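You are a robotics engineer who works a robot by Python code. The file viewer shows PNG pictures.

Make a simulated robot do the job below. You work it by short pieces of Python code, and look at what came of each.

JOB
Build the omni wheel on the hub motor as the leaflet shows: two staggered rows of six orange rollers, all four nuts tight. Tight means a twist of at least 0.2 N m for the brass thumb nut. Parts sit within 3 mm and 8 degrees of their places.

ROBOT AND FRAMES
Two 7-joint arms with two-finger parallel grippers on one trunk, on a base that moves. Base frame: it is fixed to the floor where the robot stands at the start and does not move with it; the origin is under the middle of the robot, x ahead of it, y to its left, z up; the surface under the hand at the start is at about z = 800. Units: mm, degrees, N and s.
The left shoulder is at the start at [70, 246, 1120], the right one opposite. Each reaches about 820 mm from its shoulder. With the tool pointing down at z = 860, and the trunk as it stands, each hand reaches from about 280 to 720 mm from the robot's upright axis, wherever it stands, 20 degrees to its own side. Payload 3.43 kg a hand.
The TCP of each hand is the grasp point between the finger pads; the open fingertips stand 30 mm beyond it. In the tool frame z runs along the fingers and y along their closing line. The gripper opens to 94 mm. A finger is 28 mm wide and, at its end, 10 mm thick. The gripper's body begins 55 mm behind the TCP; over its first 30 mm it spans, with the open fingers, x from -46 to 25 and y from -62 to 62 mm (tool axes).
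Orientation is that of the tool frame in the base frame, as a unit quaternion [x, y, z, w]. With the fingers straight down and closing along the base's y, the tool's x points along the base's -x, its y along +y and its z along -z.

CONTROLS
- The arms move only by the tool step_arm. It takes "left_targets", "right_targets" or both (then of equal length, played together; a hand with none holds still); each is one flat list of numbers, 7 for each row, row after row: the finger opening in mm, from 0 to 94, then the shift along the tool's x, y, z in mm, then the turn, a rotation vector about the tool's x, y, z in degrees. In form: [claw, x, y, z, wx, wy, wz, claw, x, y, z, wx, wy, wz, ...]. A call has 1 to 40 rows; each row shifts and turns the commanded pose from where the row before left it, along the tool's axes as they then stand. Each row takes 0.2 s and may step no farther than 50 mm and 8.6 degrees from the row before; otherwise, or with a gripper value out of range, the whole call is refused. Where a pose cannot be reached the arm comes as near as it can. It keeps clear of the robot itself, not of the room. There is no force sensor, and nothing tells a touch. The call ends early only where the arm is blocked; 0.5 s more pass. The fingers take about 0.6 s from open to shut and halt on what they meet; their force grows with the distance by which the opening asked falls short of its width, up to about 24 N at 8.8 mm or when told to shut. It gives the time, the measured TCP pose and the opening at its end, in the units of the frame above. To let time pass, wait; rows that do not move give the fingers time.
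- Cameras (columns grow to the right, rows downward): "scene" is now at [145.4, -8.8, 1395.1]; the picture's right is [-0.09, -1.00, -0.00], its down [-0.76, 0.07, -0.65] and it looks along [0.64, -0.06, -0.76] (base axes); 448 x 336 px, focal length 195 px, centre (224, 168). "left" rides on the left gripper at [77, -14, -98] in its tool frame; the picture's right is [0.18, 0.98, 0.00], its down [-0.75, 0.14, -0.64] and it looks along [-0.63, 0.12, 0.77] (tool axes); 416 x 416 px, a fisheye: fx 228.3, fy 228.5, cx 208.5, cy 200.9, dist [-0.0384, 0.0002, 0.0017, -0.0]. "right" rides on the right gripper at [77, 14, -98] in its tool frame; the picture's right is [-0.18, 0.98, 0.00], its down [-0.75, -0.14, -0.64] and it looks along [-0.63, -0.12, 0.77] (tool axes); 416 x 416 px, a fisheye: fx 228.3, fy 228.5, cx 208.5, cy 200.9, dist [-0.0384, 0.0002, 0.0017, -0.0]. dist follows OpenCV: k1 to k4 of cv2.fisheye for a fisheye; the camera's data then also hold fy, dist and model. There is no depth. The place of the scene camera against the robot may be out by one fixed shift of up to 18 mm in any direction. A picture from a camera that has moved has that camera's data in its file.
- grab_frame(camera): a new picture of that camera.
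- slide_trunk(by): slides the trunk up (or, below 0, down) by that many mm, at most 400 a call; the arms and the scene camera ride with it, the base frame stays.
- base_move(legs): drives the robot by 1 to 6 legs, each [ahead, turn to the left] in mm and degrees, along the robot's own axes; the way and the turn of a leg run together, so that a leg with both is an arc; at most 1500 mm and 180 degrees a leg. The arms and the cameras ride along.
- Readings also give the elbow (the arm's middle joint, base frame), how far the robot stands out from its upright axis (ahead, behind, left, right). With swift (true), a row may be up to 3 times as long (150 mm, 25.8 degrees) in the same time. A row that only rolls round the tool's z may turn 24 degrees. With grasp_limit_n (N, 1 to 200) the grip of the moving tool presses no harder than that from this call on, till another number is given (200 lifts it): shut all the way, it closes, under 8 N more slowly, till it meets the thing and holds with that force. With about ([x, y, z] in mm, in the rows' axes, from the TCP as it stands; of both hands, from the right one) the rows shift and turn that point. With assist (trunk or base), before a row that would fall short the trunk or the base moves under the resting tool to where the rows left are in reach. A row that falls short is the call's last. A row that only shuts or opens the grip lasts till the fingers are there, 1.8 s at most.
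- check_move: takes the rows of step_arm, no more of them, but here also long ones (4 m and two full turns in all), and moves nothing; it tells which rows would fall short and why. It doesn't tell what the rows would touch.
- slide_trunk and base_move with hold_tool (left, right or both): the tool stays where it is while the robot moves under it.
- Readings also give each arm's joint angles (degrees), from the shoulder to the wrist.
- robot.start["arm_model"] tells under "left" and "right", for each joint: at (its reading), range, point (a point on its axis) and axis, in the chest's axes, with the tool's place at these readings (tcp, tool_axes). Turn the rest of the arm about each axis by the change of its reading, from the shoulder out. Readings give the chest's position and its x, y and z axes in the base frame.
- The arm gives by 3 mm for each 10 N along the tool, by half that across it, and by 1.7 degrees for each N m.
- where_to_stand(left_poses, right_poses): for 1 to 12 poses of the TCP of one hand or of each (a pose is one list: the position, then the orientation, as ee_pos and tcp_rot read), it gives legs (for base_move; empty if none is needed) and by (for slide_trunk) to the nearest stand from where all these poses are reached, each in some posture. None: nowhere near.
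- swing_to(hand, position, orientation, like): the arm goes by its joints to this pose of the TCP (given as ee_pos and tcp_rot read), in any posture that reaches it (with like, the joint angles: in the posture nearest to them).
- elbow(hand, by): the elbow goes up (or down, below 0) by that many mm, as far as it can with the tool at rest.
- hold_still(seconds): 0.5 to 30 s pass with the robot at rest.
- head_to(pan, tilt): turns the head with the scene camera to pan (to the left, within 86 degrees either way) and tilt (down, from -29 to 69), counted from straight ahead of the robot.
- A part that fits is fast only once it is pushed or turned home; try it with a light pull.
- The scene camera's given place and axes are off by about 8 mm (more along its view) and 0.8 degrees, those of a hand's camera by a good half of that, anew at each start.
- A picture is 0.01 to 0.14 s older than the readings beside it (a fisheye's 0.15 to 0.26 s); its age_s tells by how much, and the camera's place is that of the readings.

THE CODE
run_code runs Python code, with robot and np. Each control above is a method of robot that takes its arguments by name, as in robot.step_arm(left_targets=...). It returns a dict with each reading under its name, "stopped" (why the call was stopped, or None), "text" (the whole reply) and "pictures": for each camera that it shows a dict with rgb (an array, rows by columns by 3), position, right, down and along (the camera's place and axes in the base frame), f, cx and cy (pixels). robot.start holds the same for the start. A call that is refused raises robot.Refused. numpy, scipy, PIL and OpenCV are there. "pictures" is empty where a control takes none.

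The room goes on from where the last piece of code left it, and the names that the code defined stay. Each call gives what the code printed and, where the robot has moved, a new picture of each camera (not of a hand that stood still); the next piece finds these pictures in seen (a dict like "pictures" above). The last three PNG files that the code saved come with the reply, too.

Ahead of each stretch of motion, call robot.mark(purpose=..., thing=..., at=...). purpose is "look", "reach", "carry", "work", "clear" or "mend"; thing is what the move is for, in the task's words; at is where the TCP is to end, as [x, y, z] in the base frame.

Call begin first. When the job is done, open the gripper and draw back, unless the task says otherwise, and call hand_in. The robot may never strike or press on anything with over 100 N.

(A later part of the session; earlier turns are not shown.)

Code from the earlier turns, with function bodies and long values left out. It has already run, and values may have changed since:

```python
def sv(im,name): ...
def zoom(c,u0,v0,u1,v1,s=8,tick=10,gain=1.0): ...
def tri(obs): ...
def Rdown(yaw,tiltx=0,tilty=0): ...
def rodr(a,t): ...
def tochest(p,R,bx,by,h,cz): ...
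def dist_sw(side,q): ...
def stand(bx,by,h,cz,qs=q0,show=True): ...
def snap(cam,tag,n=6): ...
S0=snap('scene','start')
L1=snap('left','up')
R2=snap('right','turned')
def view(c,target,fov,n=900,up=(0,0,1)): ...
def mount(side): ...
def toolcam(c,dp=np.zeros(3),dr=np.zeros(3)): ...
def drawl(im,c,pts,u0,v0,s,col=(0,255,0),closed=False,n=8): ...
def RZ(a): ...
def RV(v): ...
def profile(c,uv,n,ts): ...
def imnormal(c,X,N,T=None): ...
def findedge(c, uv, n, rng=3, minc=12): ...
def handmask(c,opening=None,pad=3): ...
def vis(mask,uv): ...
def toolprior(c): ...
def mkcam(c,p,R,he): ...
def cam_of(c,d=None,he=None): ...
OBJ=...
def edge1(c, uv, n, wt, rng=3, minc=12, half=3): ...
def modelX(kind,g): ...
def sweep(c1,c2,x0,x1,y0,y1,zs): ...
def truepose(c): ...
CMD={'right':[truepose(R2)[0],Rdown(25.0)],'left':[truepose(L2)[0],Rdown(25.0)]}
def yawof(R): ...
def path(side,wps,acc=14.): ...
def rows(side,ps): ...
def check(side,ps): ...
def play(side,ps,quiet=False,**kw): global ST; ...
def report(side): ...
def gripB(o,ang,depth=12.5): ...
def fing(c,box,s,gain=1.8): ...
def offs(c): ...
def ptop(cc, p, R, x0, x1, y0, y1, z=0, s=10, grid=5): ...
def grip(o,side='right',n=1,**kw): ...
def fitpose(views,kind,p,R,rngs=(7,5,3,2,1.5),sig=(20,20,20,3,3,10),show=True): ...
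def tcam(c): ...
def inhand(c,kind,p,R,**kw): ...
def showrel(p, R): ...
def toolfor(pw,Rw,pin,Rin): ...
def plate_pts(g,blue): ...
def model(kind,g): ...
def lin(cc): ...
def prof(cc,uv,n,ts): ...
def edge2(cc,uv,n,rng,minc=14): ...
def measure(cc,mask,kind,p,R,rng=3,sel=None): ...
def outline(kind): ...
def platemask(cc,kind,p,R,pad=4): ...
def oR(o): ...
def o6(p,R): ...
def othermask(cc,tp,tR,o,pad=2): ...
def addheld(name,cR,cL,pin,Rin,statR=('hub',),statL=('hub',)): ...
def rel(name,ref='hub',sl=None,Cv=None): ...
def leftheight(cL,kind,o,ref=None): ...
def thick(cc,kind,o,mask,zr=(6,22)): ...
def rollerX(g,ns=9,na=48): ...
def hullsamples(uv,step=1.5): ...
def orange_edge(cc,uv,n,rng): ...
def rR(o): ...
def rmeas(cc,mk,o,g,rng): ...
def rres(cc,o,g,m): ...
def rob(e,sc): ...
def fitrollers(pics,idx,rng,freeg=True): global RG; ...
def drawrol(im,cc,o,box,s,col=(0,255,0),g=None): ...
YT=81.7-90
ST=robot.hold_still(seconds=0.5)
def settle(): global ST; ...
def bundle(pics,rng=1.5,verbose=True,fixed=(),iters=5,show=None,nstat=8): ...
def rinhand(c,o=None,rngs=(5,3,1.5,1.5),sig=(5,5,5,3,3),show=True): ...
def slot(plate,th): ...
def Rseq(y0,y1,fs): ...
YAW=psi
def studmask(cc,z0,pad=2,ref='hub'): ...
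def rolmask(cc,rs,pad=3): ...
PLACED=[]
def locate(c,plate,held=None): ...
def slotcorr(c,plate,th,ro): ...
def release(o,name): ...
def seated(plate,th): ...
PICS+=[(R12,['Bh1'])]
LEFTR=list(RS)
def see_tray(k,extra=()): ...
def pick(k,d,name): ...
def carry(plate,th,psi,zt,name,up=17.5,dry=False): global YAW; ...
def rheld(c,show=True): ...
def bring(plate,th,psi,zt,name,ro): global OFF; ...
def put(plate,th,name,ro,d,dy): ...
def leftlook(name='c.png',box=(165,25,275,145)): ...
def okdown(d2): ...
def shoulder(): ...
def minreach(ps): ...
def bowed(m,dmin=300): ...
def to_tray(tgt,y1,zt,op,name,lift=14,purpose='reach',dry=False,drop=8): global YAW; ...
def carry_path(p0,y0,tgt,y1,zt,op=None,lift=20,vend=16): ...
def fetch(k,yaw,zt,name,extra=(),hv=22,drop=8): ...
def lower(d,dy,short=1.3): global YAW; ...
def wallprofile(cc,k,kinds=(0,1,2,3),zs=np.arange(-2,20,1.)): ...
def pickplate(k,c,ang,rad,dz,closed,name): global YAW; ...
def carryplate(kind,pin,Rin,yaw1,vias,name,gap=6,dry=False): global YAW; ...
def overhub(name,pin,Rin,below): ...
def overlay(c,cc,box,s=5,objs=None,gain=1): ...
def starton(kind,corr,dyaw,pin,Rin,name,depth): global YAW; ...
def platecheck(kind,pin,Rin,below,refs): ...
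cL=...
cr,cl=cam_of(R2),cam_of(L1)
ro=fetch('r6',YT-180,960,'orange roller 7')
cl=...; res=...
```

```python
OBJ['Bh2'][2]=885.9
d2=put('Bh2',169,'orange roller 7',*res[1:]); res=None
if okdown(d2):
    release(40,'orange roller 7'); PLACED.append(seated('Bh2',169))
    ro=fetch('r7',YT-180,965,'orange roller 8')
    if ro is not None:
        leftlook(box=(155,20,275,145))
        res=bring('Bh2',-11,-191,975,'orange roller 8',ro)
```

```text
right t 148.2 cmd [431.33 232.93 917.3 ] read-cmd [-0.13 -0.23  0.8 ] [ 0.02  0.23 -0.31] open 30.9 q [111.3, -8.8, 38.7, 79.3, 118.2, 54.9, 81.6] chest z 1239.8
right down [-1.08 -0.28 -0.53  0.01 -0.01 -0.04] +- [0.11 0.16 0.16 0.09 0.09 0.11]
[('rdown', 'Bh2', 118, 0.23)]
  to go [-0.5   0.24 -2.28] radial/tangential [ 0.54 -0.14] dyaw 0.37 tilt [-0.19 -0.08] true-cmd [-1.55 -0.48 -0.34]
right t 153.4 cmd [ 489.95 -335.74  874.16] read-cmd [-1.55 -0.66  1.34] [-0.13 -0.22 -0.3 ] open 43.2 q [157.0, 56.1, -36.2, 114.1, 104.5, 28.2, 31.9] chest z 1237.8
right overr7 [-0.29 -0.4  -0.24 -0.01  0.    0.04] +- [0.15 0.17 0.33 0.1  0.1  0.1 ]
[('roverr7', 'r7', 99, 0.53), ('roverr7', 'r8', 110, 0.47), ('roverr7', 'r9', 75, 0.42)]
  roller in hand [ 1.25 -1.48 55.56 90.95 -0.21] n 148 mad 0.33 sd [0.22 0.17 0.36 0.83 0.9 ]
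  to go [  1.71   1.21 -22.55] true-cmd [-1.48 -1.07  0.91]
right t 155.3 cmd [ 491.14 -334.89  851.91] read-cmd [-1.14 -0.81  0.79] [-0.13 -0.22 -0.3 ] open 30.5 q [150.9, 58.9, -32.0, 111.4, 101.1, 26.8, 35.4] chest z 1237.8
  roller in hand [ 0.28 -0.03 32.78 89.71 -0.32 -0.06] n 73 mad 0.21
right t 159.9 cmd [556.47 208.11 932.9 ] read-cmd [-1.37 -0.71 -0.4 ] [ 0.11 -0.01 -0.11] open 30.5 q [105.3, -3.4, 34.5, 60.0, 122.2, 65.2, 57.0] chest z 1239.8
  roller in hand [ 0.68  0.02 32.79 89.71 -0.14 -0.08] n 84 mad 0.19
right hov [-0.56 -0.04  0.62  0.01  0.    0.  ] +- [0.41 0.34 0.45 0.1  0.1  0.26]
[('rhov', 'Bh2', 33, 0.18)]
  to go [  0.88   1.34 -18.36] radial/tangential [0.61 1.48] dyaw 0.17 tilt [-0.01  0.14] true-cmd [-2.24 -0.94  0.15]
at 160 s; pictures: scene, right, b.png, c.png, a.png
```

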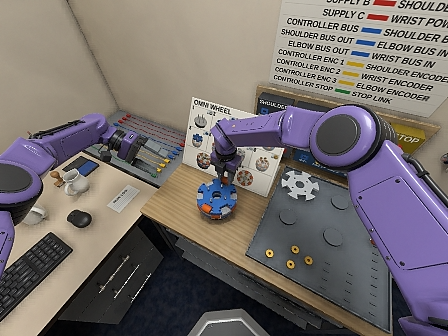

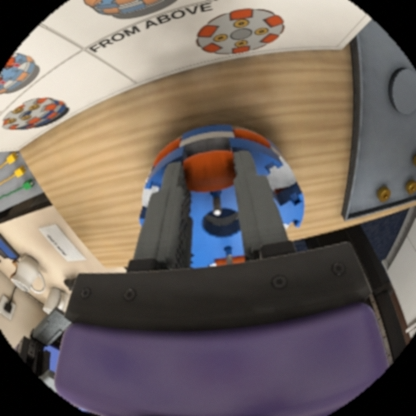

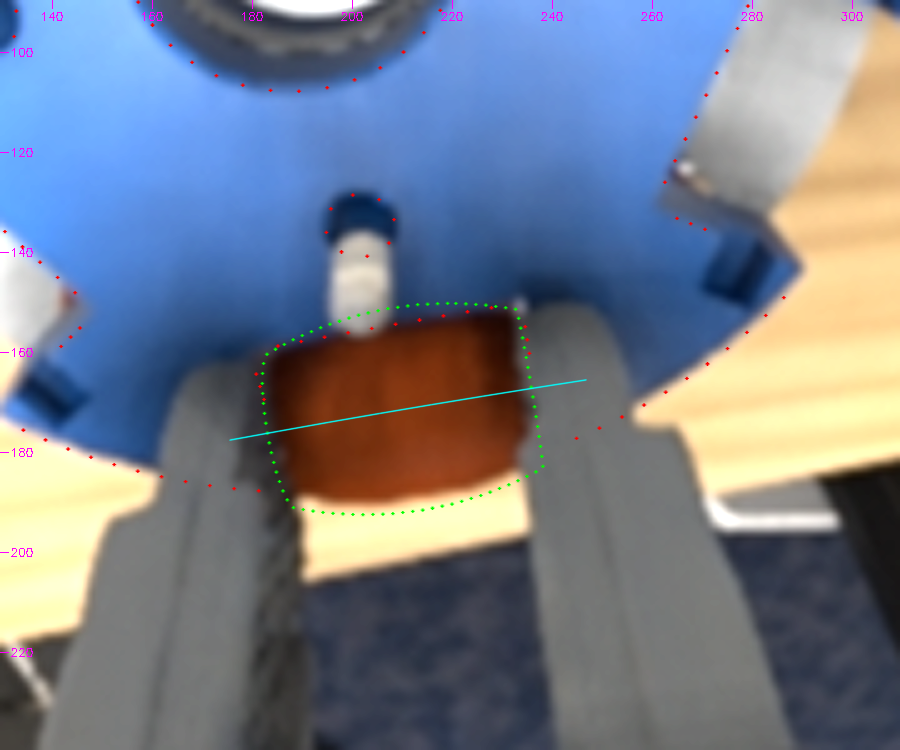

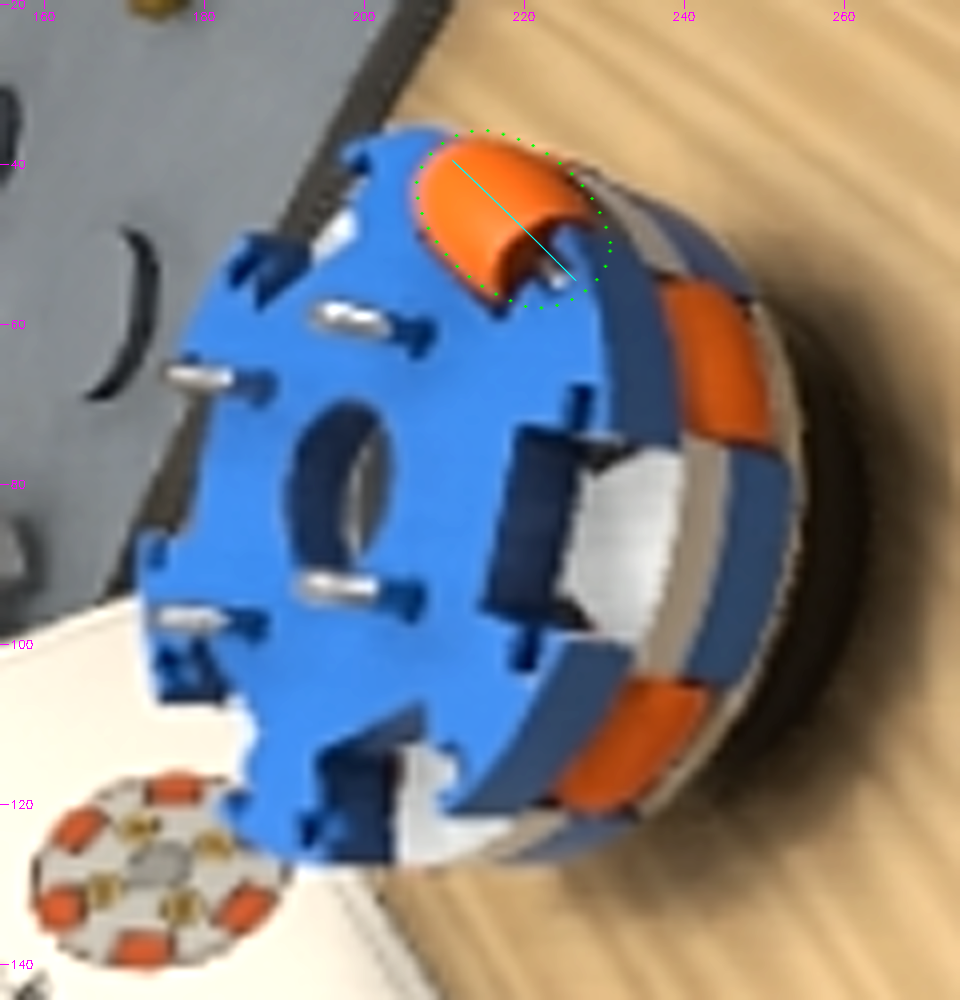

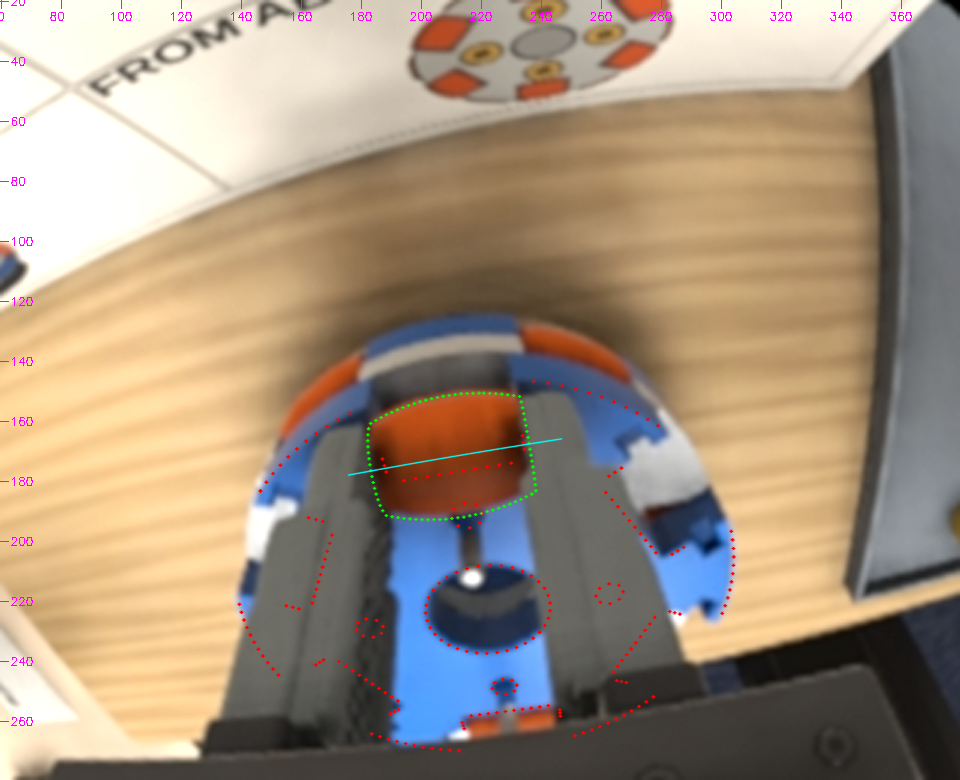

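```python
OFF=np.array([-1.5,-0.2,0.])
d2=put('Bh2',-11,'orange roller 8',*res[1:]); res=None
if okdown(d2):
    release(40,'orange roller 8'); PLACED.append(seated('Bh2',-11))
    ro=fetch('r8',YT-180,965,'orange roller 9')
    if ro is not None:
        leftlook(box=(155,20,275,145))
        res=bring('Bh2',109,-251,975,'orange roller 9',ro)
```

```text
right t 161.8 cmd [557.17 209.18 916.34] read-cmd [-0.47 -0.98  1.86] [ 0.12  0.1  -0.19] open 30.5 q [102.7, -4.0, 34.3, 57.7, 121.8, 64.6, 56.9] chest z 1239.8
right down [-1.1   0.74 -0.59  0.01 -0.   -0.01] +- [0.49 0.34 0.43 0.1  0.1  0.26]
[('rdown', 'Bh2', 30, 0.12)]
  to go [ 0.07 -0.21 -2.03] radial/tangential [ 0.11 -0.19] dyaw 0.18 tilt [-0.12  0.16] true-cmd [-2.08 -0.47  0.38]
right t 167.0 cmd [ 541.41 -343.23  874.17] read-cmd [-1.91 -2.17 -0.07] [ 0.1  -0.24 -0.42] open 42.8 q [151.7, 61.5, -26.5, 102.7, 107.0, 37.4, 22.4] chest z 1240.0
right overr8 [ 0.01  0.54  0.07  0.02 -0.   -0.01] +- [0.15 0.18 0.33 0.1  0.1  0.1 ]
[('roverr8', 'r8', 93, 0.49), ('roverr8', 'r9', 111, 0.53), ('roverr8', 'r10', 74, 0.34)]
  roller in hand [ 1.67 -1.64 54.65 87.66  0.63] n 140 mad 0.32 sd [0.23 0.13 0.38 0.71 0.77]
  to go [  2.12   1.44 -21.64] true-cmd [-1.85 -1.39 -0.09]
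right t 168.8 cmd [ 542.89 -342.23  852.83] read-cmd [-1.99 -1.67 -1.23] [ 0.11 -0.12 -0.3 ] open 31.3 q [145.3, 64.1, -21.3, 100.0, 104.4, 36.7, 24.2] chest z 1240.0
  roller in hand [ 0.52 -0.04 32.79 89.8  -0.3  -0.17] n 68 mad 0.17
right t 174.0 cmd [473.15 281.14 932.9 ] read-cmd [-1.75 -0.44 -0.5 ] [-0.13 -0.19 -0.08] open 31.3 q [105.8, -16.0, 36.0, 57.5, 124.4, 66.3, 126.3] chest z 1237.2
  roller in hand [ 1.02 -0.01 32.8  90.09  0.04 -0.67] n 47 mad 0.20
right hov [-0.85  0.79 -0.15 -0.   -0.01  0.01] +- [0.2  0.15 0.18 0.1  0.09 0.14]
[('rhov', 'Bh2', 103, 0.23)]
  to go [  0.02   0.64 -17.83] radial/tangential [ 0.6  -0.23] dyaw 0.13 tilt [ 0.15 -0.17] true-cmd [-1.88 -0.02 -0.38]
at 174 s; pictures: scene, right, b.png, c.png, a.png
```

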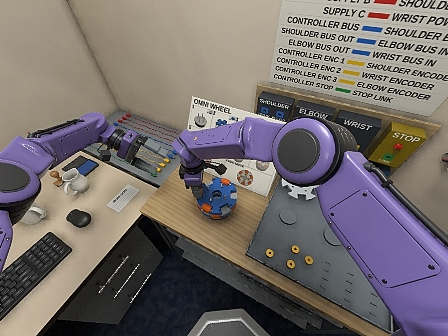

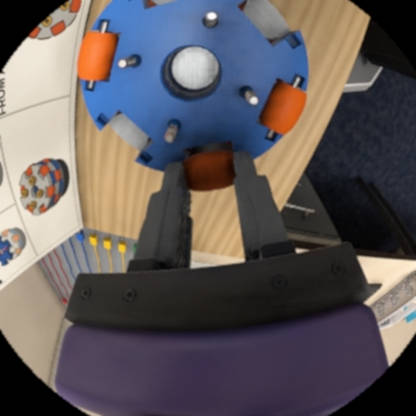

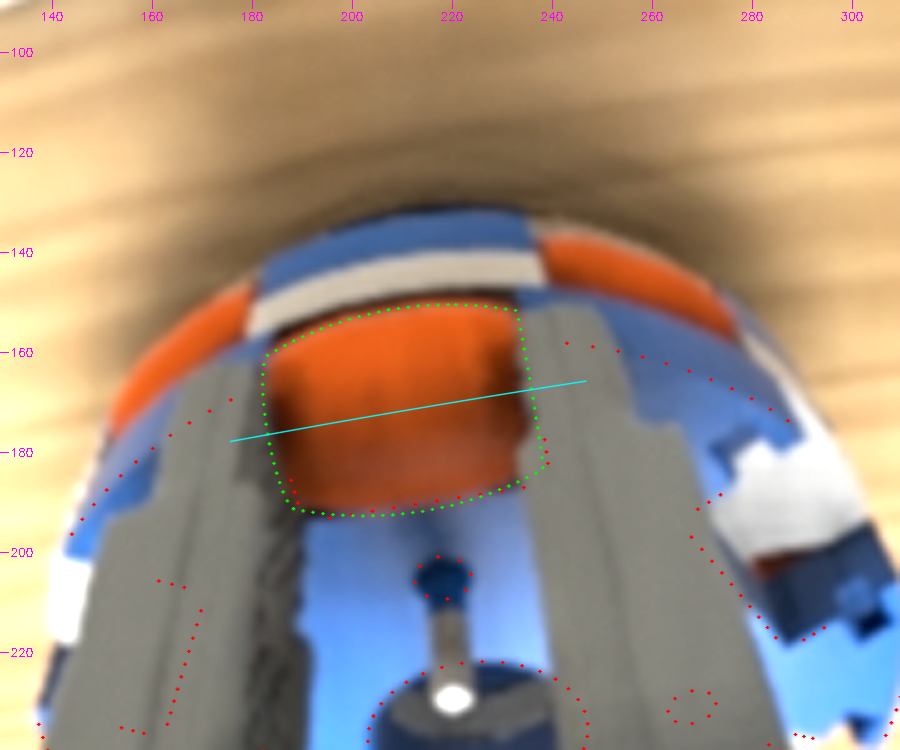

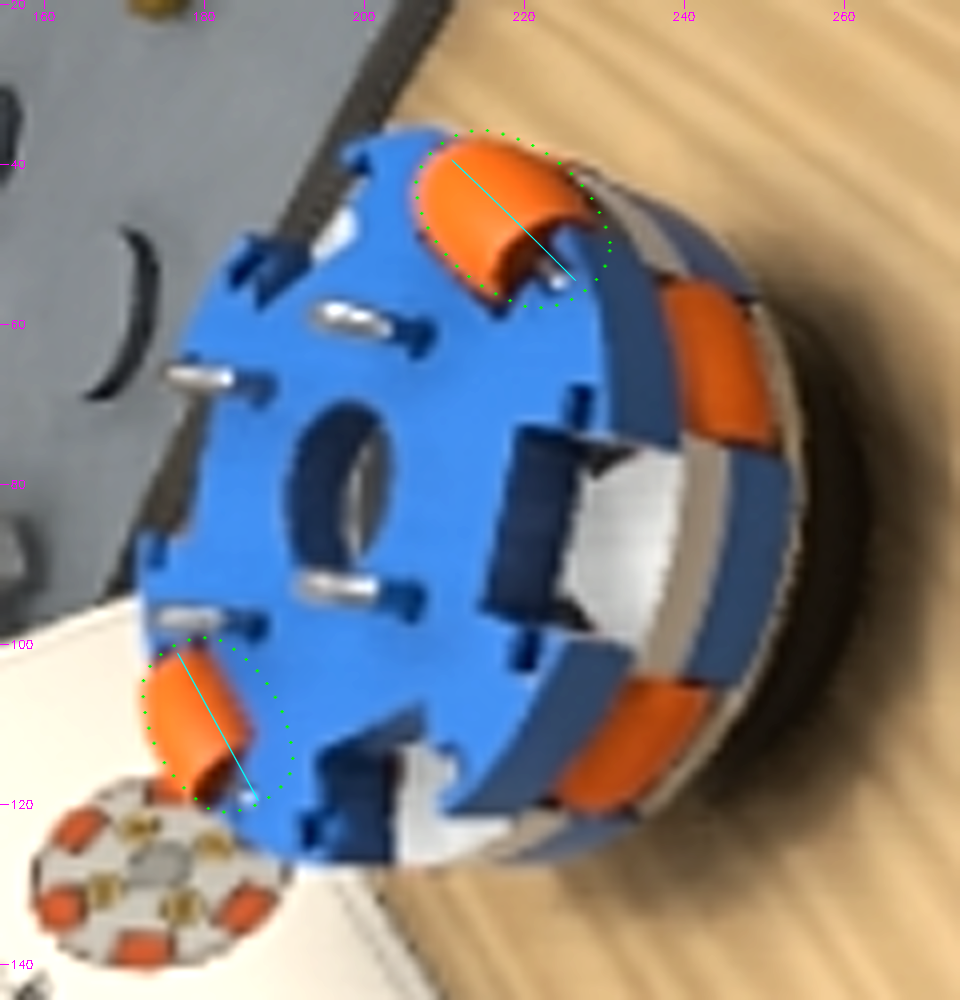

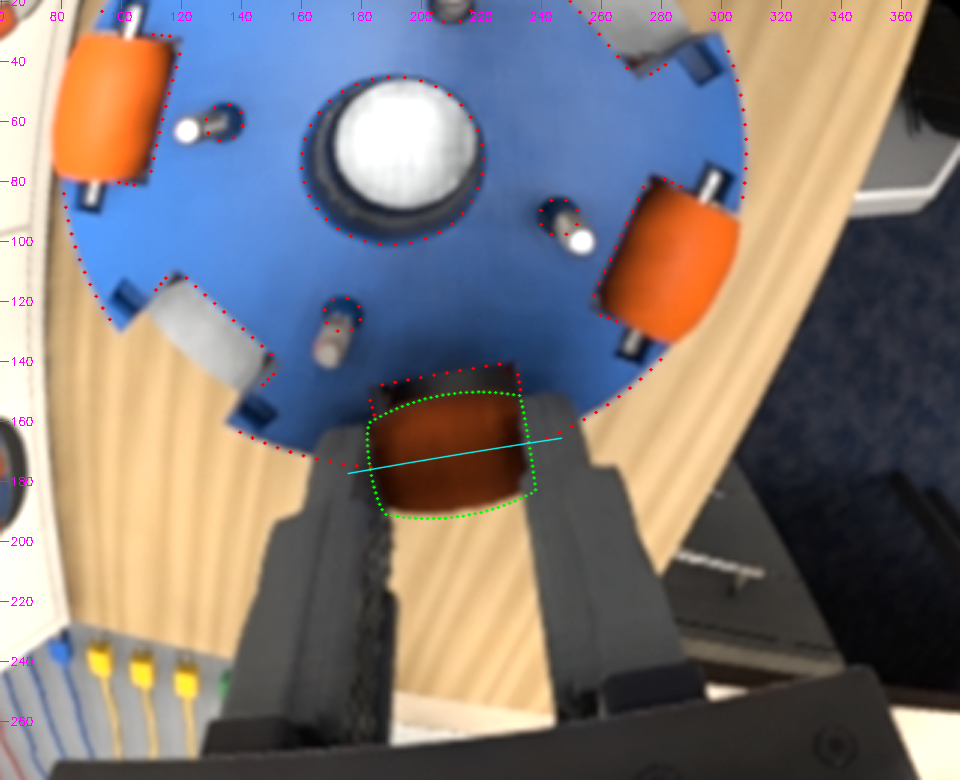

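```python
def to_tray(tgt,y1,zt,op,name,lift=14,purpose='reach',dry=False,drop=8,tilt=0,m=None):
    global YAW
    p0=CMD['right'][0].copy(); a=Rdown(YAW); b=Rdown(YAW+(y1-YAW)*0.55,0,tilt*0.4); c=Rdown(y1,0,tilt)
    if m is None: m=tgt+(p0-tgt)*0.2; m[2]=tgt[2]+30; m=bowed(m)
    m=np.array(m,float)
    wps=[(p0+[0,0,lift],None,None,12),(np.r_[p0[:2],zt],a,None,40,14),((p0+m)/2*[1,1,0]+[0,0,zt-10],b,op,48,60),(m,c,op,48,60),(tgt-c.apply([0,0,drop]),None,None,35,8),(tgt,None,None,10)]
    ps=path('right',wps); ck=check('right',ps)
    if dry or ck[1]!='every row is in reach': print(ck,[np.round(q[0]).tolist() for q in ps],minreach(ps),'camera',[np.round(q[0]+q[1].apply([77,14,-98])).tolist() for q in ps[-7:]]); return False
    robot.mark(purpose=purpose,thing=name,at=np.round(tgt,1).tolist()); play('right',ps,quiet=True); YAW=y1; settle(); report('right'); return True
OFFT=np.array([-1.6,-1.1,0])
def fetch(k,yaw,zt,name,extra=(),hv=22,drop=8,tilt=0,m=None,dry=False):
    Rt=Rdown(yaw,0,tilt)
    if not to_tray(OBJ[k][:3]-Rt.apply([0,0,33+hv])-OFFT,yaw,zt,43,name,drop=drop,tilt=tilt,m=m,dry=dry): return None
    c,d,ro=see_tray(k,extra); e=ro[:3]-[0,0,33]
    if np.abs(e[:2]).max()>3.5 or abs(e[2]-hv)>3: print('LOOK',e); return None
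    g=CMD['right'][0]+Rt.apply(e*[0.7,0.7,1]-[0,0,0.3])
    robot.mark(purpose='reach',thing=name,at=np.round(g,1).tolist())
    play('right',path('right',[(g-Rt.apply([0,0,9]),None,None,10,3),(g,None,None,5)]),quiet=True)
    grip(18); LEFTR.remove(k)
    if not 29.5<ST['right_opening']<33: print('GRIP?'); return None
    return rheld(snap('right','hold'+k))
d2=put('Bh2',109,'orange roller 9',*res[1:]); res=None
if okdown(d2):
    release(40,'orange roller 9'); PLACED.append(seated('Bh2',109))
    ro=fetch('r9',YT-180,968,'orange roller 10')
    if ro is not None:
        leftlook(box=(155,20,275,145))
        res=bring('Bh2',-71,-251,968,'orange roller 10',ro)
```

```text
right t 175.8 cmd [473.17 281.65 916.87] read-cmd [-1.97  0.65  0.83] [-0.13 -0.19 -0.14] open 31.3 q [102.0, -15.5, 37.7, 55.3, 120.1, 66.5, 127.3] chest z 1239.3
right down [-0.76 -0.17 -0.57  0.01 -0.02 -0.05] +- [0.2  0.14 0.18 0.1  0.09 0.15]
[('rdown', 'Bh2', 84, 0.27)]
  to go [-0.02 -0.05 -2.48] radial/tangential [-0.04  0.04] dyaw 0.14 tilt [ 0.15 -0.13] true-cmd [-1.86  0.13  0.31]
right t 181.4 cmd [ 594.52 -349.69  874.17] read-cmd [-1.72 -1.21  1.93] [ 0.22 -0.13 -0.3 ] open 43.0 q [142.2, 69.6, -9.2, 89.6, 100.8, 50.8, 14.8] chest z 1239.3
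right overr9 [ 0.2  -0.11  0.5   0.   -0.01 -0.08] +- [0.16 0.18 0.35 0.1  0.1  0.11]
[('roverr9', 'r9', 97, 0.62), ('roverr9', 'r10', 110, 0.43), ('roverr9', 'r11', 76, 0.93)]
  roller in hand [ 0.07 -0.17 55.69 90.42 -0.12] n 148 mad 0.51 sd [0.22 0.18 0.37 0.85 0.89]
  to go [  0.2    0.38 -22.68] true-cmd [-1.4  -1.76  1.21]
right t 183.4 cmd [ 594.58 -349.57  851.79] read-cmd [-1.98 -0.73 -0.19] [ 0.11 -0.01 -0.3 ] open 31.2 q [132.8, 70.6, -1.9, 87.0, 100.8, 48.8, 15.4] chest z 1239.3
  roller in hand [-0.13 -0.05 32.78 89.85 -0.32 -0.12] n 75 mad 0.21
right t 187.9 cmd [515.25 160.26 932.9 ] read-cmd [0.85 0.74 0.7 ] [-0.04 -0.25  0.02] open 31.2 q [113.5, 5.2, 35.7, 82.6, 115.7, 56.0, 130.2] chest z 1238.0
  roller in hand [ 0.35  0.01 32.79 89.7  -0.2  -0.1 ] n 87 mad 0.21
right hov [-1.58 -0.16  0.68  0.01 -0.    0.02] +- [0.38 0.39 0.47 0.1  0.1  0.26]
[('rhov', 'Bh2', 36, 0.13)]
  to go [ -0.73   0.12 -19.21] radial/tangential [-0.35 -0.65] dyaw -0.00 tilt [ 0.25 -0.  ] true-cmd [-0.96 -0.22  0.99]
at 188 s; pictures: scene, right, b.png, c.png, a.png
```

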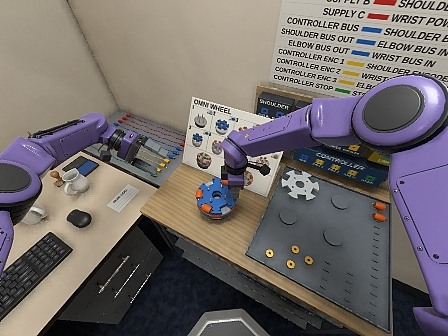

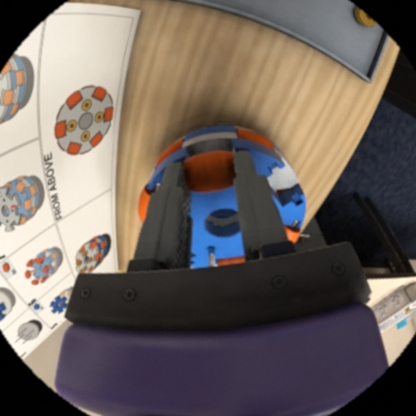

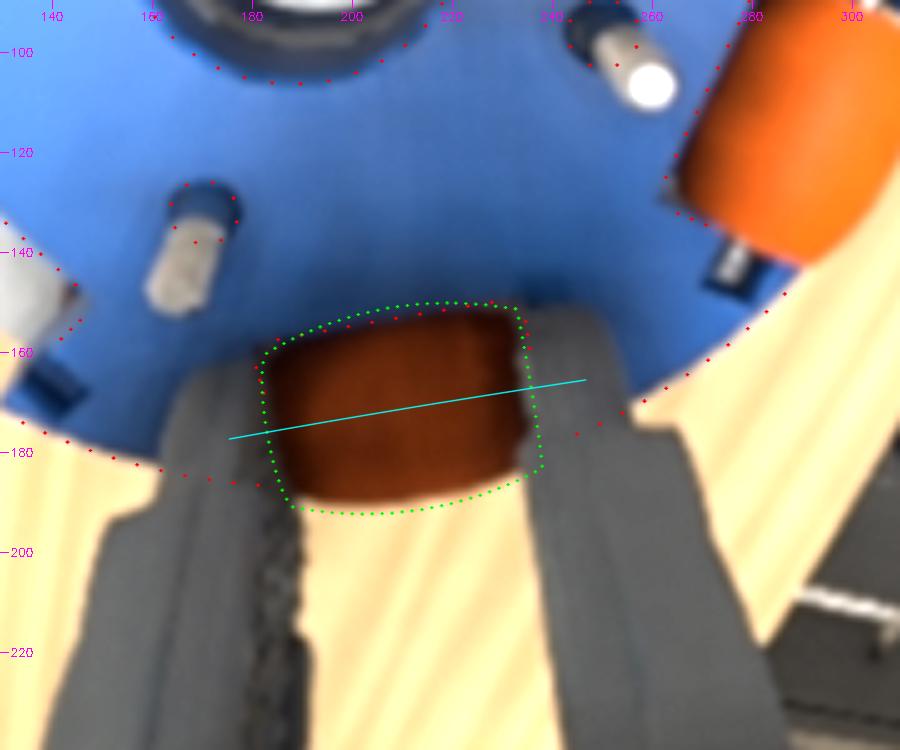

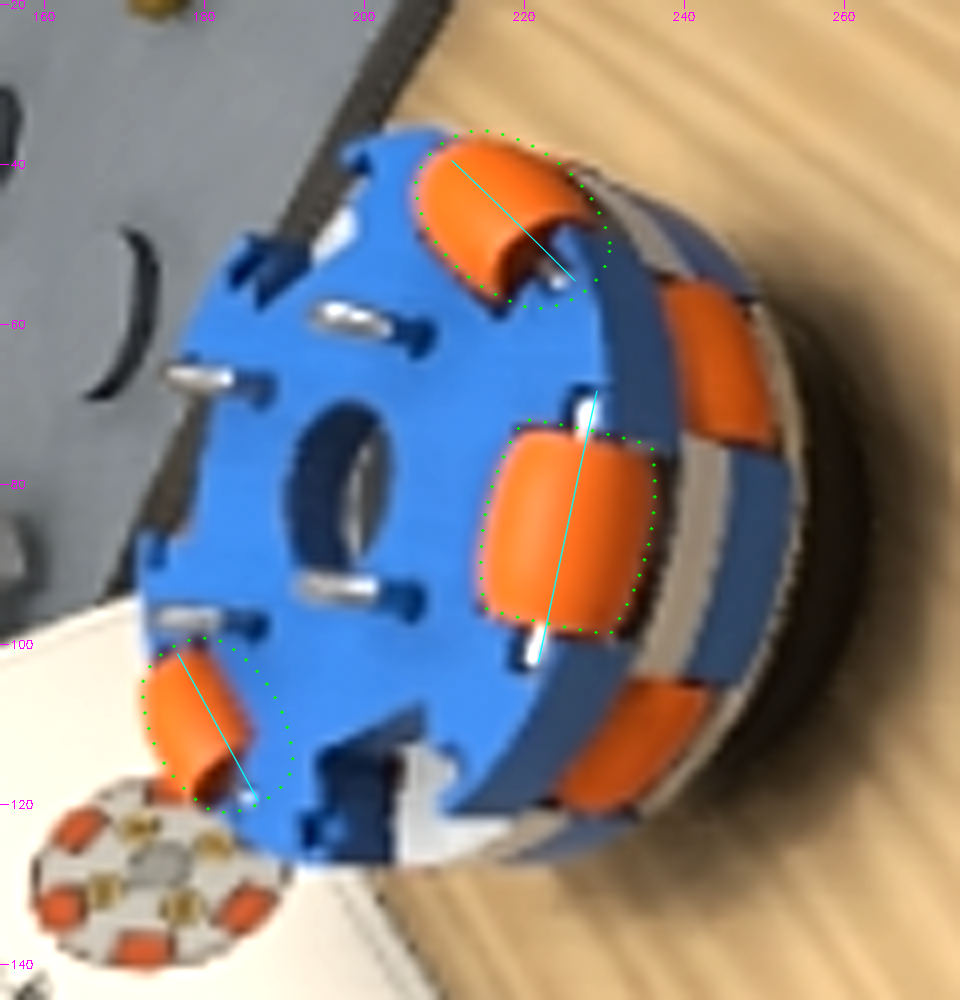

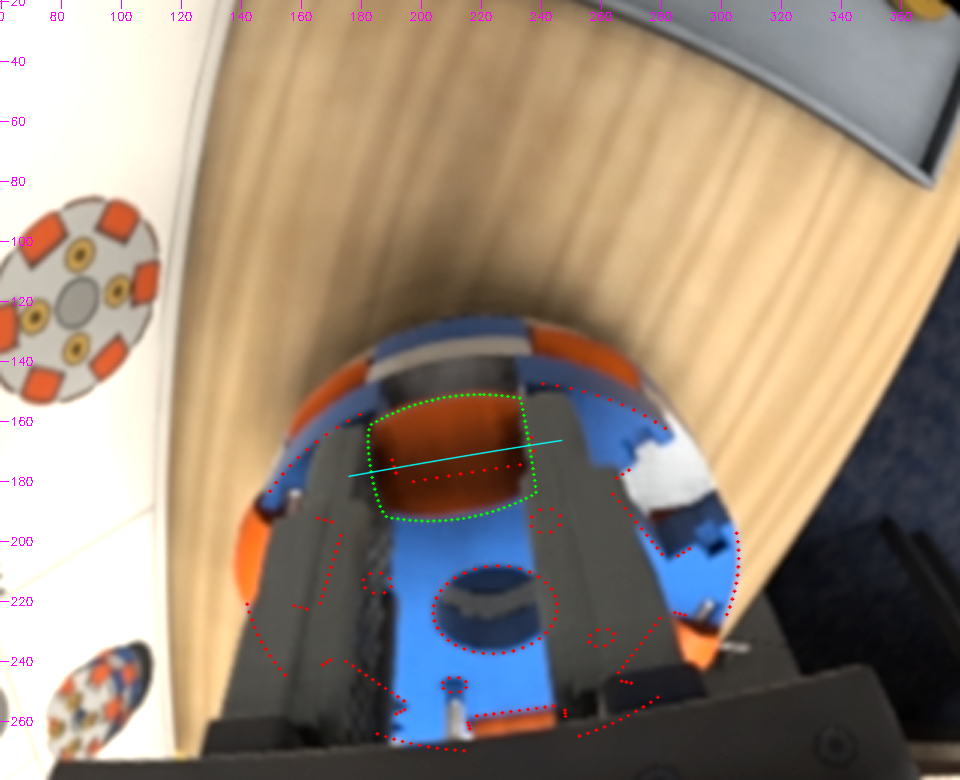

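```python
d2=put('Bh2',-71,'orange roller 10',*res[1:]); res=None
if okdown(d2):
    release(40,'orange roller 10'); PLACED.append(seated('Bh2',-71))
    fetch('r10',YT-180,960,'orange roller 11',tilt=10,m=(595,-280,905),dry=True)
```

```text
right t 189.7 cmd [514.66 160.35 915.49] read-cmd [-1.26  0.05  1.71] [-0.04 -0.25  0.02] open 31.2 q [111.8, 3.9, 34.3, 81.7, 116.8, 53.8, 130.7] chest z 1237.8
right down [-0.23 -0.03  0.12  0.   -0.    0.  ] +- [0.38 0.48 0.46 0.1  0.1  0.26]
[('rdown', 'Bh2', 32, 0.19)]
  to go [ 0.4   0.03 -2.46] radial/tangential [0.1  0.39] dyaw 0.01 tilt [ 0.22 -0.  ] true-cmd [-1.49 -0.23  1.65]
(17, 'every row is in reach') [[515.0, 160.0, 924.0], [515.0, 160.0, 938.0], [516.0, 152.0, 959.0], [523.0, 114.0, 958.0], [532.0, 68.0, 956.0], [540.0, 21.0, 954.0], [548.0, -25.0, 951.0], [557.0, -71.0, 946.0], [565.0, -116.0, 938.0], [573.0, -162.0, 929.0], [582.0, -207.0, 920.0], [591.0, -252.0, 910.0], [601.0, -286.0, 902.0], [614.0, -317.0, 894.0], [627.0, -342.0, 886.0], [634.0, -355.0, 880.0], [636.0, -356.0, 873.0]] [511. 508. 499. 479. 457. 438. 423. 412. 406. 405. 410. 420. 436. 458. 480. 492. 497.] camera [[637.0, -240.0, 1028.0], [647.0, -278.0, 1020.0], [657.0, -309.0, 1012.0], [671.0, -339.0, 1003.0], [684.0, -364.0, 996.0], [691.0, -377.0, 990.0], [693.0, -379.0, 983.0]]
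at 190 s; pictures: scene, right, b.png
```

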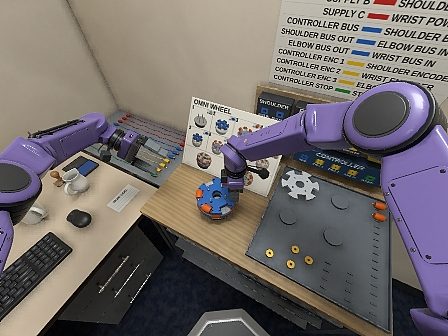

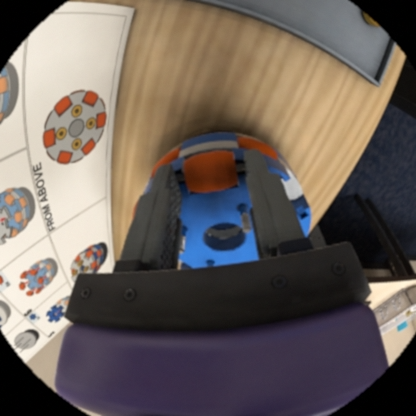

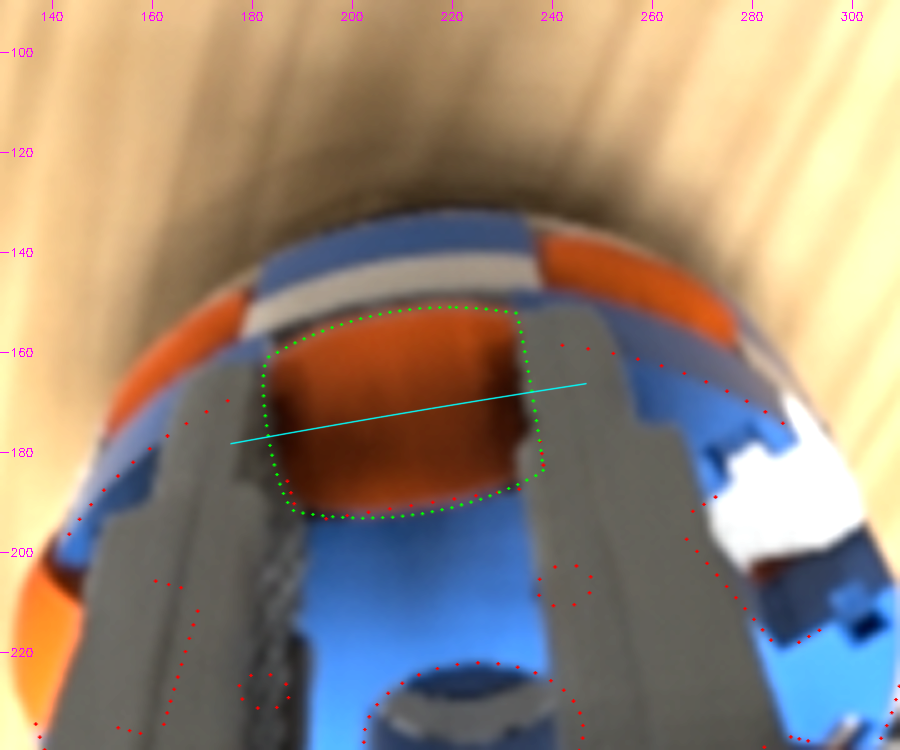

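```python
CARRY_M=None
def carry_path(p0,y0,tgt,y1,zt,op=None,lift=20,vend=16):
    a,b,c=Rseq(y0,y1,(0.3,0.97,1)); m=p0+(tgt-p0)*0.3; m[2]=zt-25; m=bowed(m,315) if CARRY_M is None else np.array(CARRY_M,float)
    return path('right',[(p0+[0,0,lift],None,None,12,10),(m,a,op,48,70),(np.r_[tgt[:2],zt],b,None,48,18),(tgt+[0,0,10],c,None,30),(tgt,None,None,vend)])
ro=fetch('r10',YT-180,960,'orange roller 11',tilt=10,m=(595,-280,905))
if ro is not None:
    leftlook(box=(155,20,275,145)); CARRY_M=(570,-210,940)
    res=bring('Bh2',49,-131,978,'orange roller 11',ro)
```

```text
right t 194.8 cmd [ 636.36 -356.26  873.34] read-cmd [-2.16 -1.14  0.76] [ 0.07  0.1  -0.33] open 42.8 q [136.2, 68.1, -4.9, 86.6, 99.1, 40.2, 21.9] chest z 1239.2
right overr10 [ 0.97 -0.84  0.35 -0.01 -0.01 -0.04] +- [0.17 0.19 0.47 0.1  0.1  0.12]
[('roverr10', 'r10', 98, 0.94), ('roverr10', 'r11', 103, 0.45)]
  roller in hand [ 0.43 -0.77 55.18 90.58 -0.07] n 148 mad 0.46 sd [0.23 0.18 0.37 0.86 0.87]
  to go [  9.92  -0.73 -21.29] true-cmd [-1.35 -2.09  0.72]
right t 196.7 cmd [ 640.49 -356.31  851.84] read-cmd [-1.59 -1.79 -0.54] [-0.03  0.22 -0.34] open 31.1 q [125.9, 68.0, 2.8, 82.9, 100.8, 38.1, 21.6] chest z 1239.2
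  roller in hand [ 0.22 -0.06 32.78 89.7  -0.43 -0.12] n 79 mad 0.23
right t 201.7 cmd [536.02 269.15 932.9 ] read-cmd [-0.12  0.05  1.4 ] [ 0.15 -0.06 -0.27] open 30.8 q [96.4, -10.6, 44.0, 43.7, 110.3, 76.3, -3.7] chest z 1237.5
  roller in hand [ 0.55  0.04 32.8  89.58 -0.13 -0.21] n 85 mad 0.23
right hov [-2.24 -1.37 -0.33  0.01  0.01 -0.01] +- [0.34 0.39 0.46 0.1  0.1  0.26]
[('rhov', 'Bh2', 37, 0.21)]
  to go [ -0.09   0.97 -18.74] radial/tangential [0.68 0.7 ] dyaw 0.23 tilt [0.06 0.15] true-cmd [-1.69 -1.55  0.52]
at 202 s; pictures: scene, right, c.png, a.png
```

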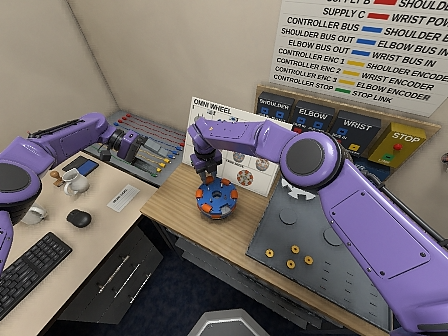

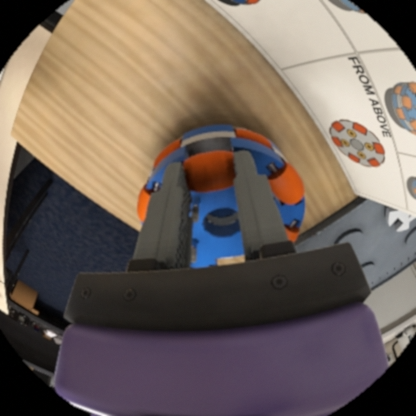

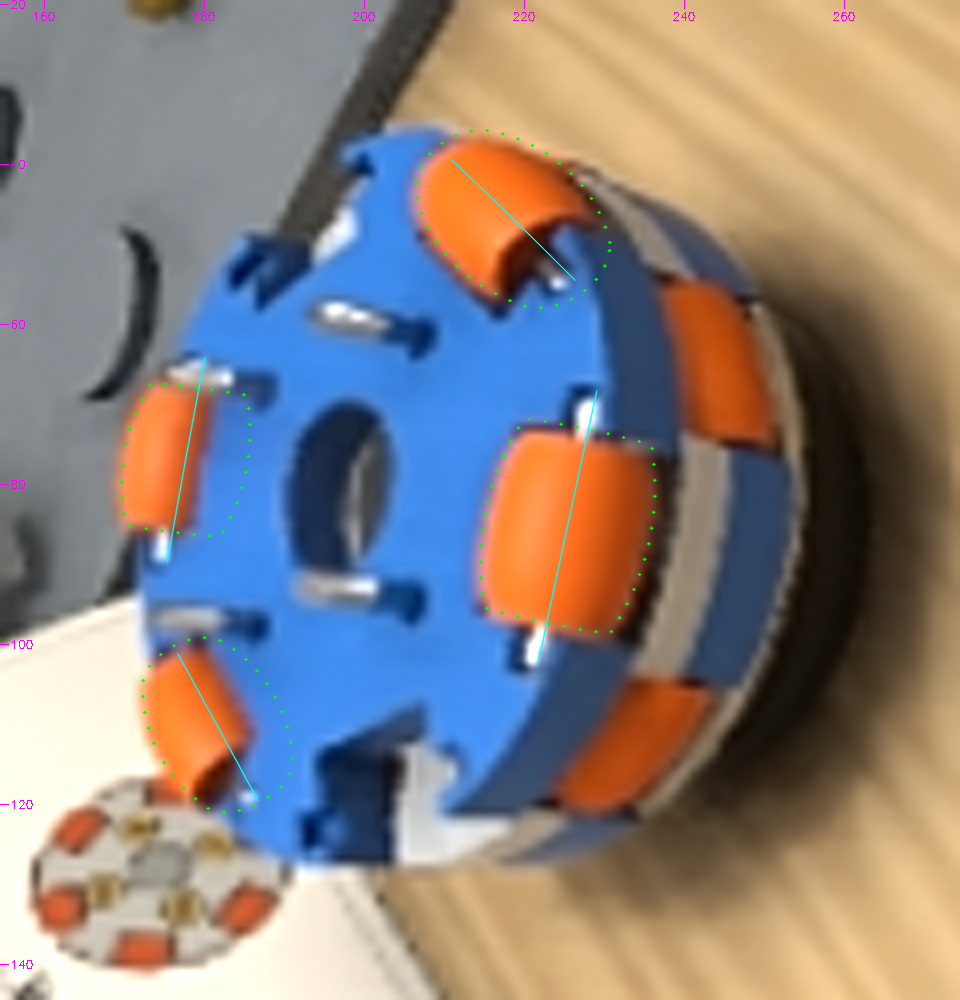

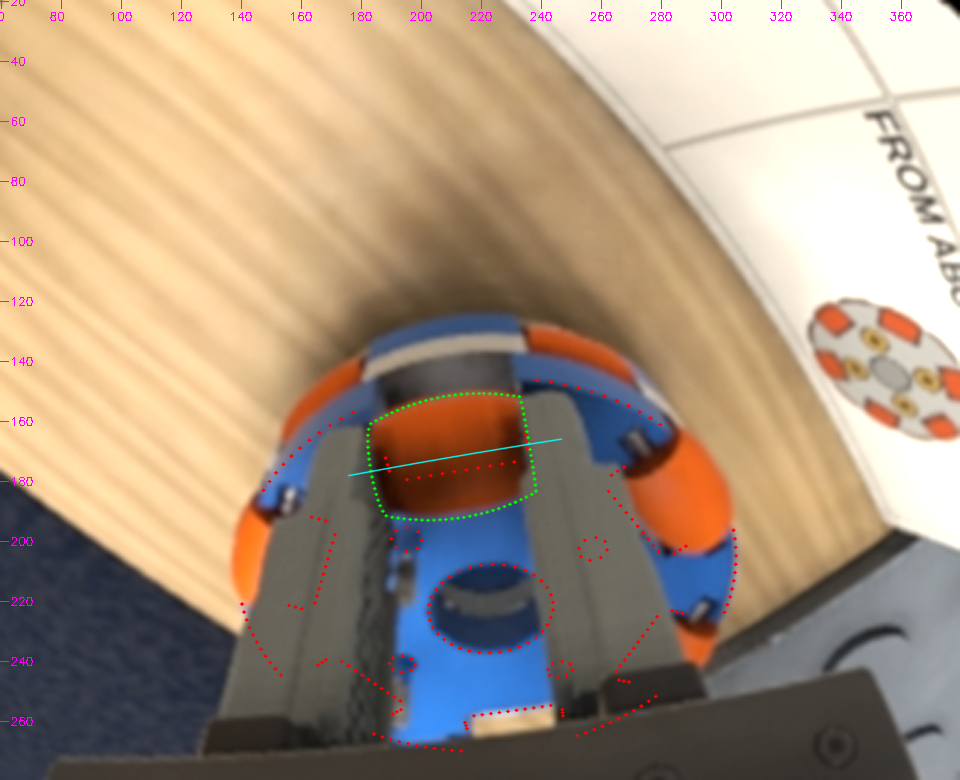

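```python
d2=put('Bh2',49,'orange roller 11',*res[1:]); res=None
if okdown(d2):
    release(40,'orange roller 11'); PLACED.append(seated('Bh2',49))
    fetch('r11',YT-180,968,'orange roller 12',tilt=22,m=(615,-295,900),dry=True)
```

```text
right t 203.8 cmd [535.95 269.92 915.96] read-cmd [-0.55  0.18  0.84] [ 0.15 -0.06 -0.39] open 30.8 q [93.5, -11.6, 43.6, 40.8, 109.9, 75.8, -4.3] chest z 1237.5
right down [-1.71 -0.92 -0.18  0.01 -0.01 -0.01] +- [0.45 0.52 0.52 0.1  0.1  0.26]
[('rdown', 'Bh2', 29, 0.27)]
  to go [-0.06 -0.02 -1.68] radial/tangential [-0.05  0.03] dyaw 0.27 tilt [0.08 0.16] true-cmd [-1.66 -1.34  0.4 ]
(20, 'every row is in reach') [[536.0, 270.0, 924.0], [536.0, 270.0, 938.0], [536.0, 268.0, 963.0], [541.0, 231.0, 967.0], [548.0, 184.0, 965.0], [554.0, 138.0, 963.0], [561.0, 92.0, 962.0], [567.0, 46.0, 960.0], [574.0, -0.0, 957.0], [580.0, -46.0, 951.0], [587.0, -91.0, 942.0], [593.0, -137.0, 933.0], [599.0, -182.0, 923.0], [606.0, -227.0, 914.0], [614.0, -271.0, 905.0], [627.0, -303.0, 896.0], [646.0, -330.0, 888.0], [664.0, -351.0, 881.0], [674.0, -361.0, 877.0], [678.0, -363.0, 870.0]] [605. 602. 597. 568. 534. 504. 476. 452. 433. 417. 406. 400. 400. 404. 416. 434. 461. 486. 499. 505.] camera [[646.0, -242.0, 1032.0], [649.0, -288.0, 1024.0], [659.0, -322.0, 1016.0], [678.0, -349.0, 1008.0], [697.0, -370.0, 1001.0], [707.0, -380.0, 996.0], [710.0, -382.0, 990.0]]
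at 204 s; pictures: scene, right, b.png
```

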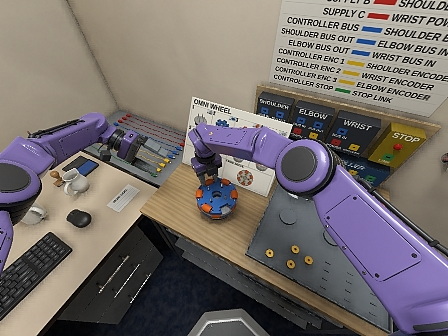

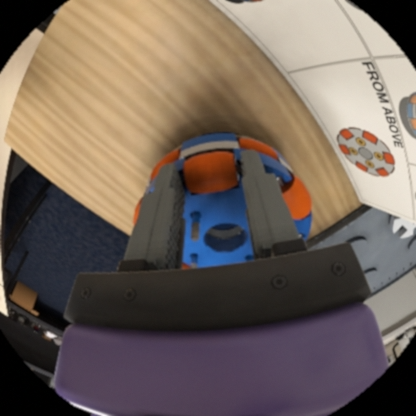

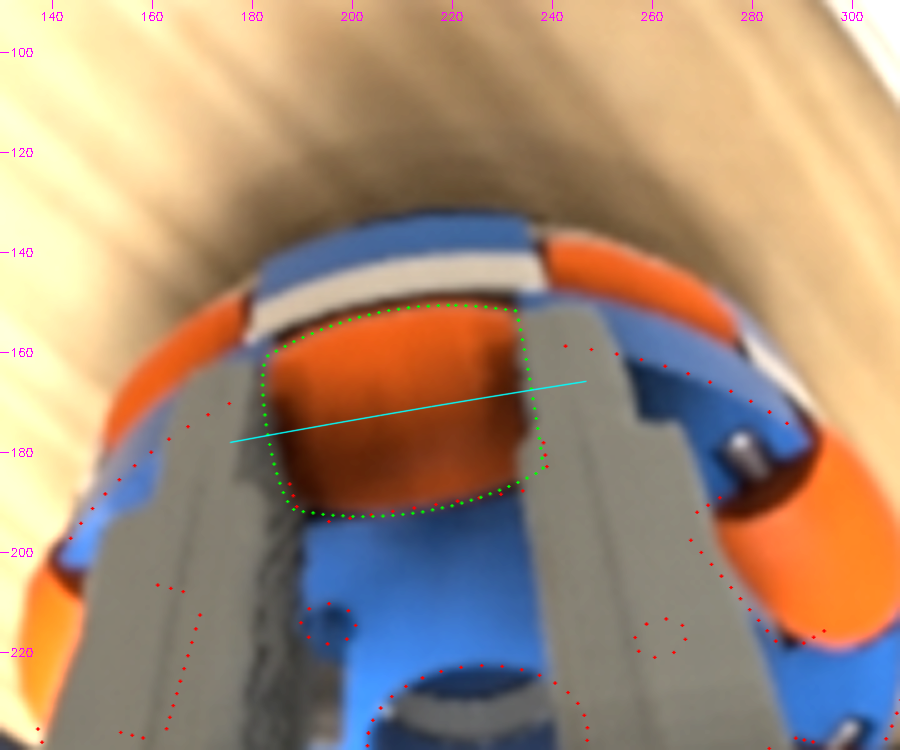

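```python
ro=fetch('r11',YT-180,968,'orange roller 12',tilt=22,m=(615,-295,900))
if ro is not None:
    leftlook(box=(155,20,275,145)); CARRY_M=(560,-230,935)
    res=bring('Bh2',-131,-131,968,'orange roller 12',ro)
```

```text
right t 209.5 cmd [ 677.71 -362.87  870.17] read-cmd [-2.41 -1.23 -0.17] [ 0.11 -0.09 -0.09] open 43.2 q [129.9, 62.8, -5.5, 84.4, 97.2, 21.9, 37.1] chest z 1237.8
right overr11 [ 0.61 -0.51 -0.08 -0.01 -0.01  0.01] +- [0.19 0.21 0.63 0.1  0.1  0.13]
[('roverr11', 'r11', 99, 0.31)]
  roller in hand [-0.84 -1.05 54.52 89.68 -0.34] n 148 mad 0.26 sd [0.21 0.16 0.35 0.76 0.82]
  to go [ 19.71  -1.7  -17.82] true-cmd [-0.95 -2.26 -0.17]
right t 211.3 cmd [ 685.14 -363.21  850.27] read-cmd [-1.44 -1.59 -0.47] [ 0.22 -0.09 -0.07] open 30.8 q [120.8, 63.3, 1.8, 79.7, 99.3, 21.2, 35.2] chest z 1237.8
  roller in hand [ 0.13 -0.03 32.79 89.59 -0.43 -0.78] n 84 mad 0.23
right t 216.2 cmd [452.38 172.25 932.9 ] read-cmd [-0.18 -1.35  0.2 ] [-0.05  0.1  -0.17] open 30.8 q [114.3, 4.8, 40.8, 91.8, 107.6, 55.0, 24.1] chest z 1239.9
  roller in hand [ 0.37 -0.01 32.8  90.29  0.11 -0.66] n 46 mad 0.24
right hov [-1.43  0.3   0.01 -0.01  0.04 -0.05] +- [0.25 0.23 0.21 0.1  0.1  0.23]
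[('rhov', 'Bh2', 77, 0.4)]
  to go [ -0.13   0.71 -17.89] radial/tangential [-0.45 -0.56] dyaw 0.21 tilt [-0.15 -0.02] true-cmd [-1.44 -1.1  -0.32]
at 216 s; pictures: scene, right, c.png, a.png
```

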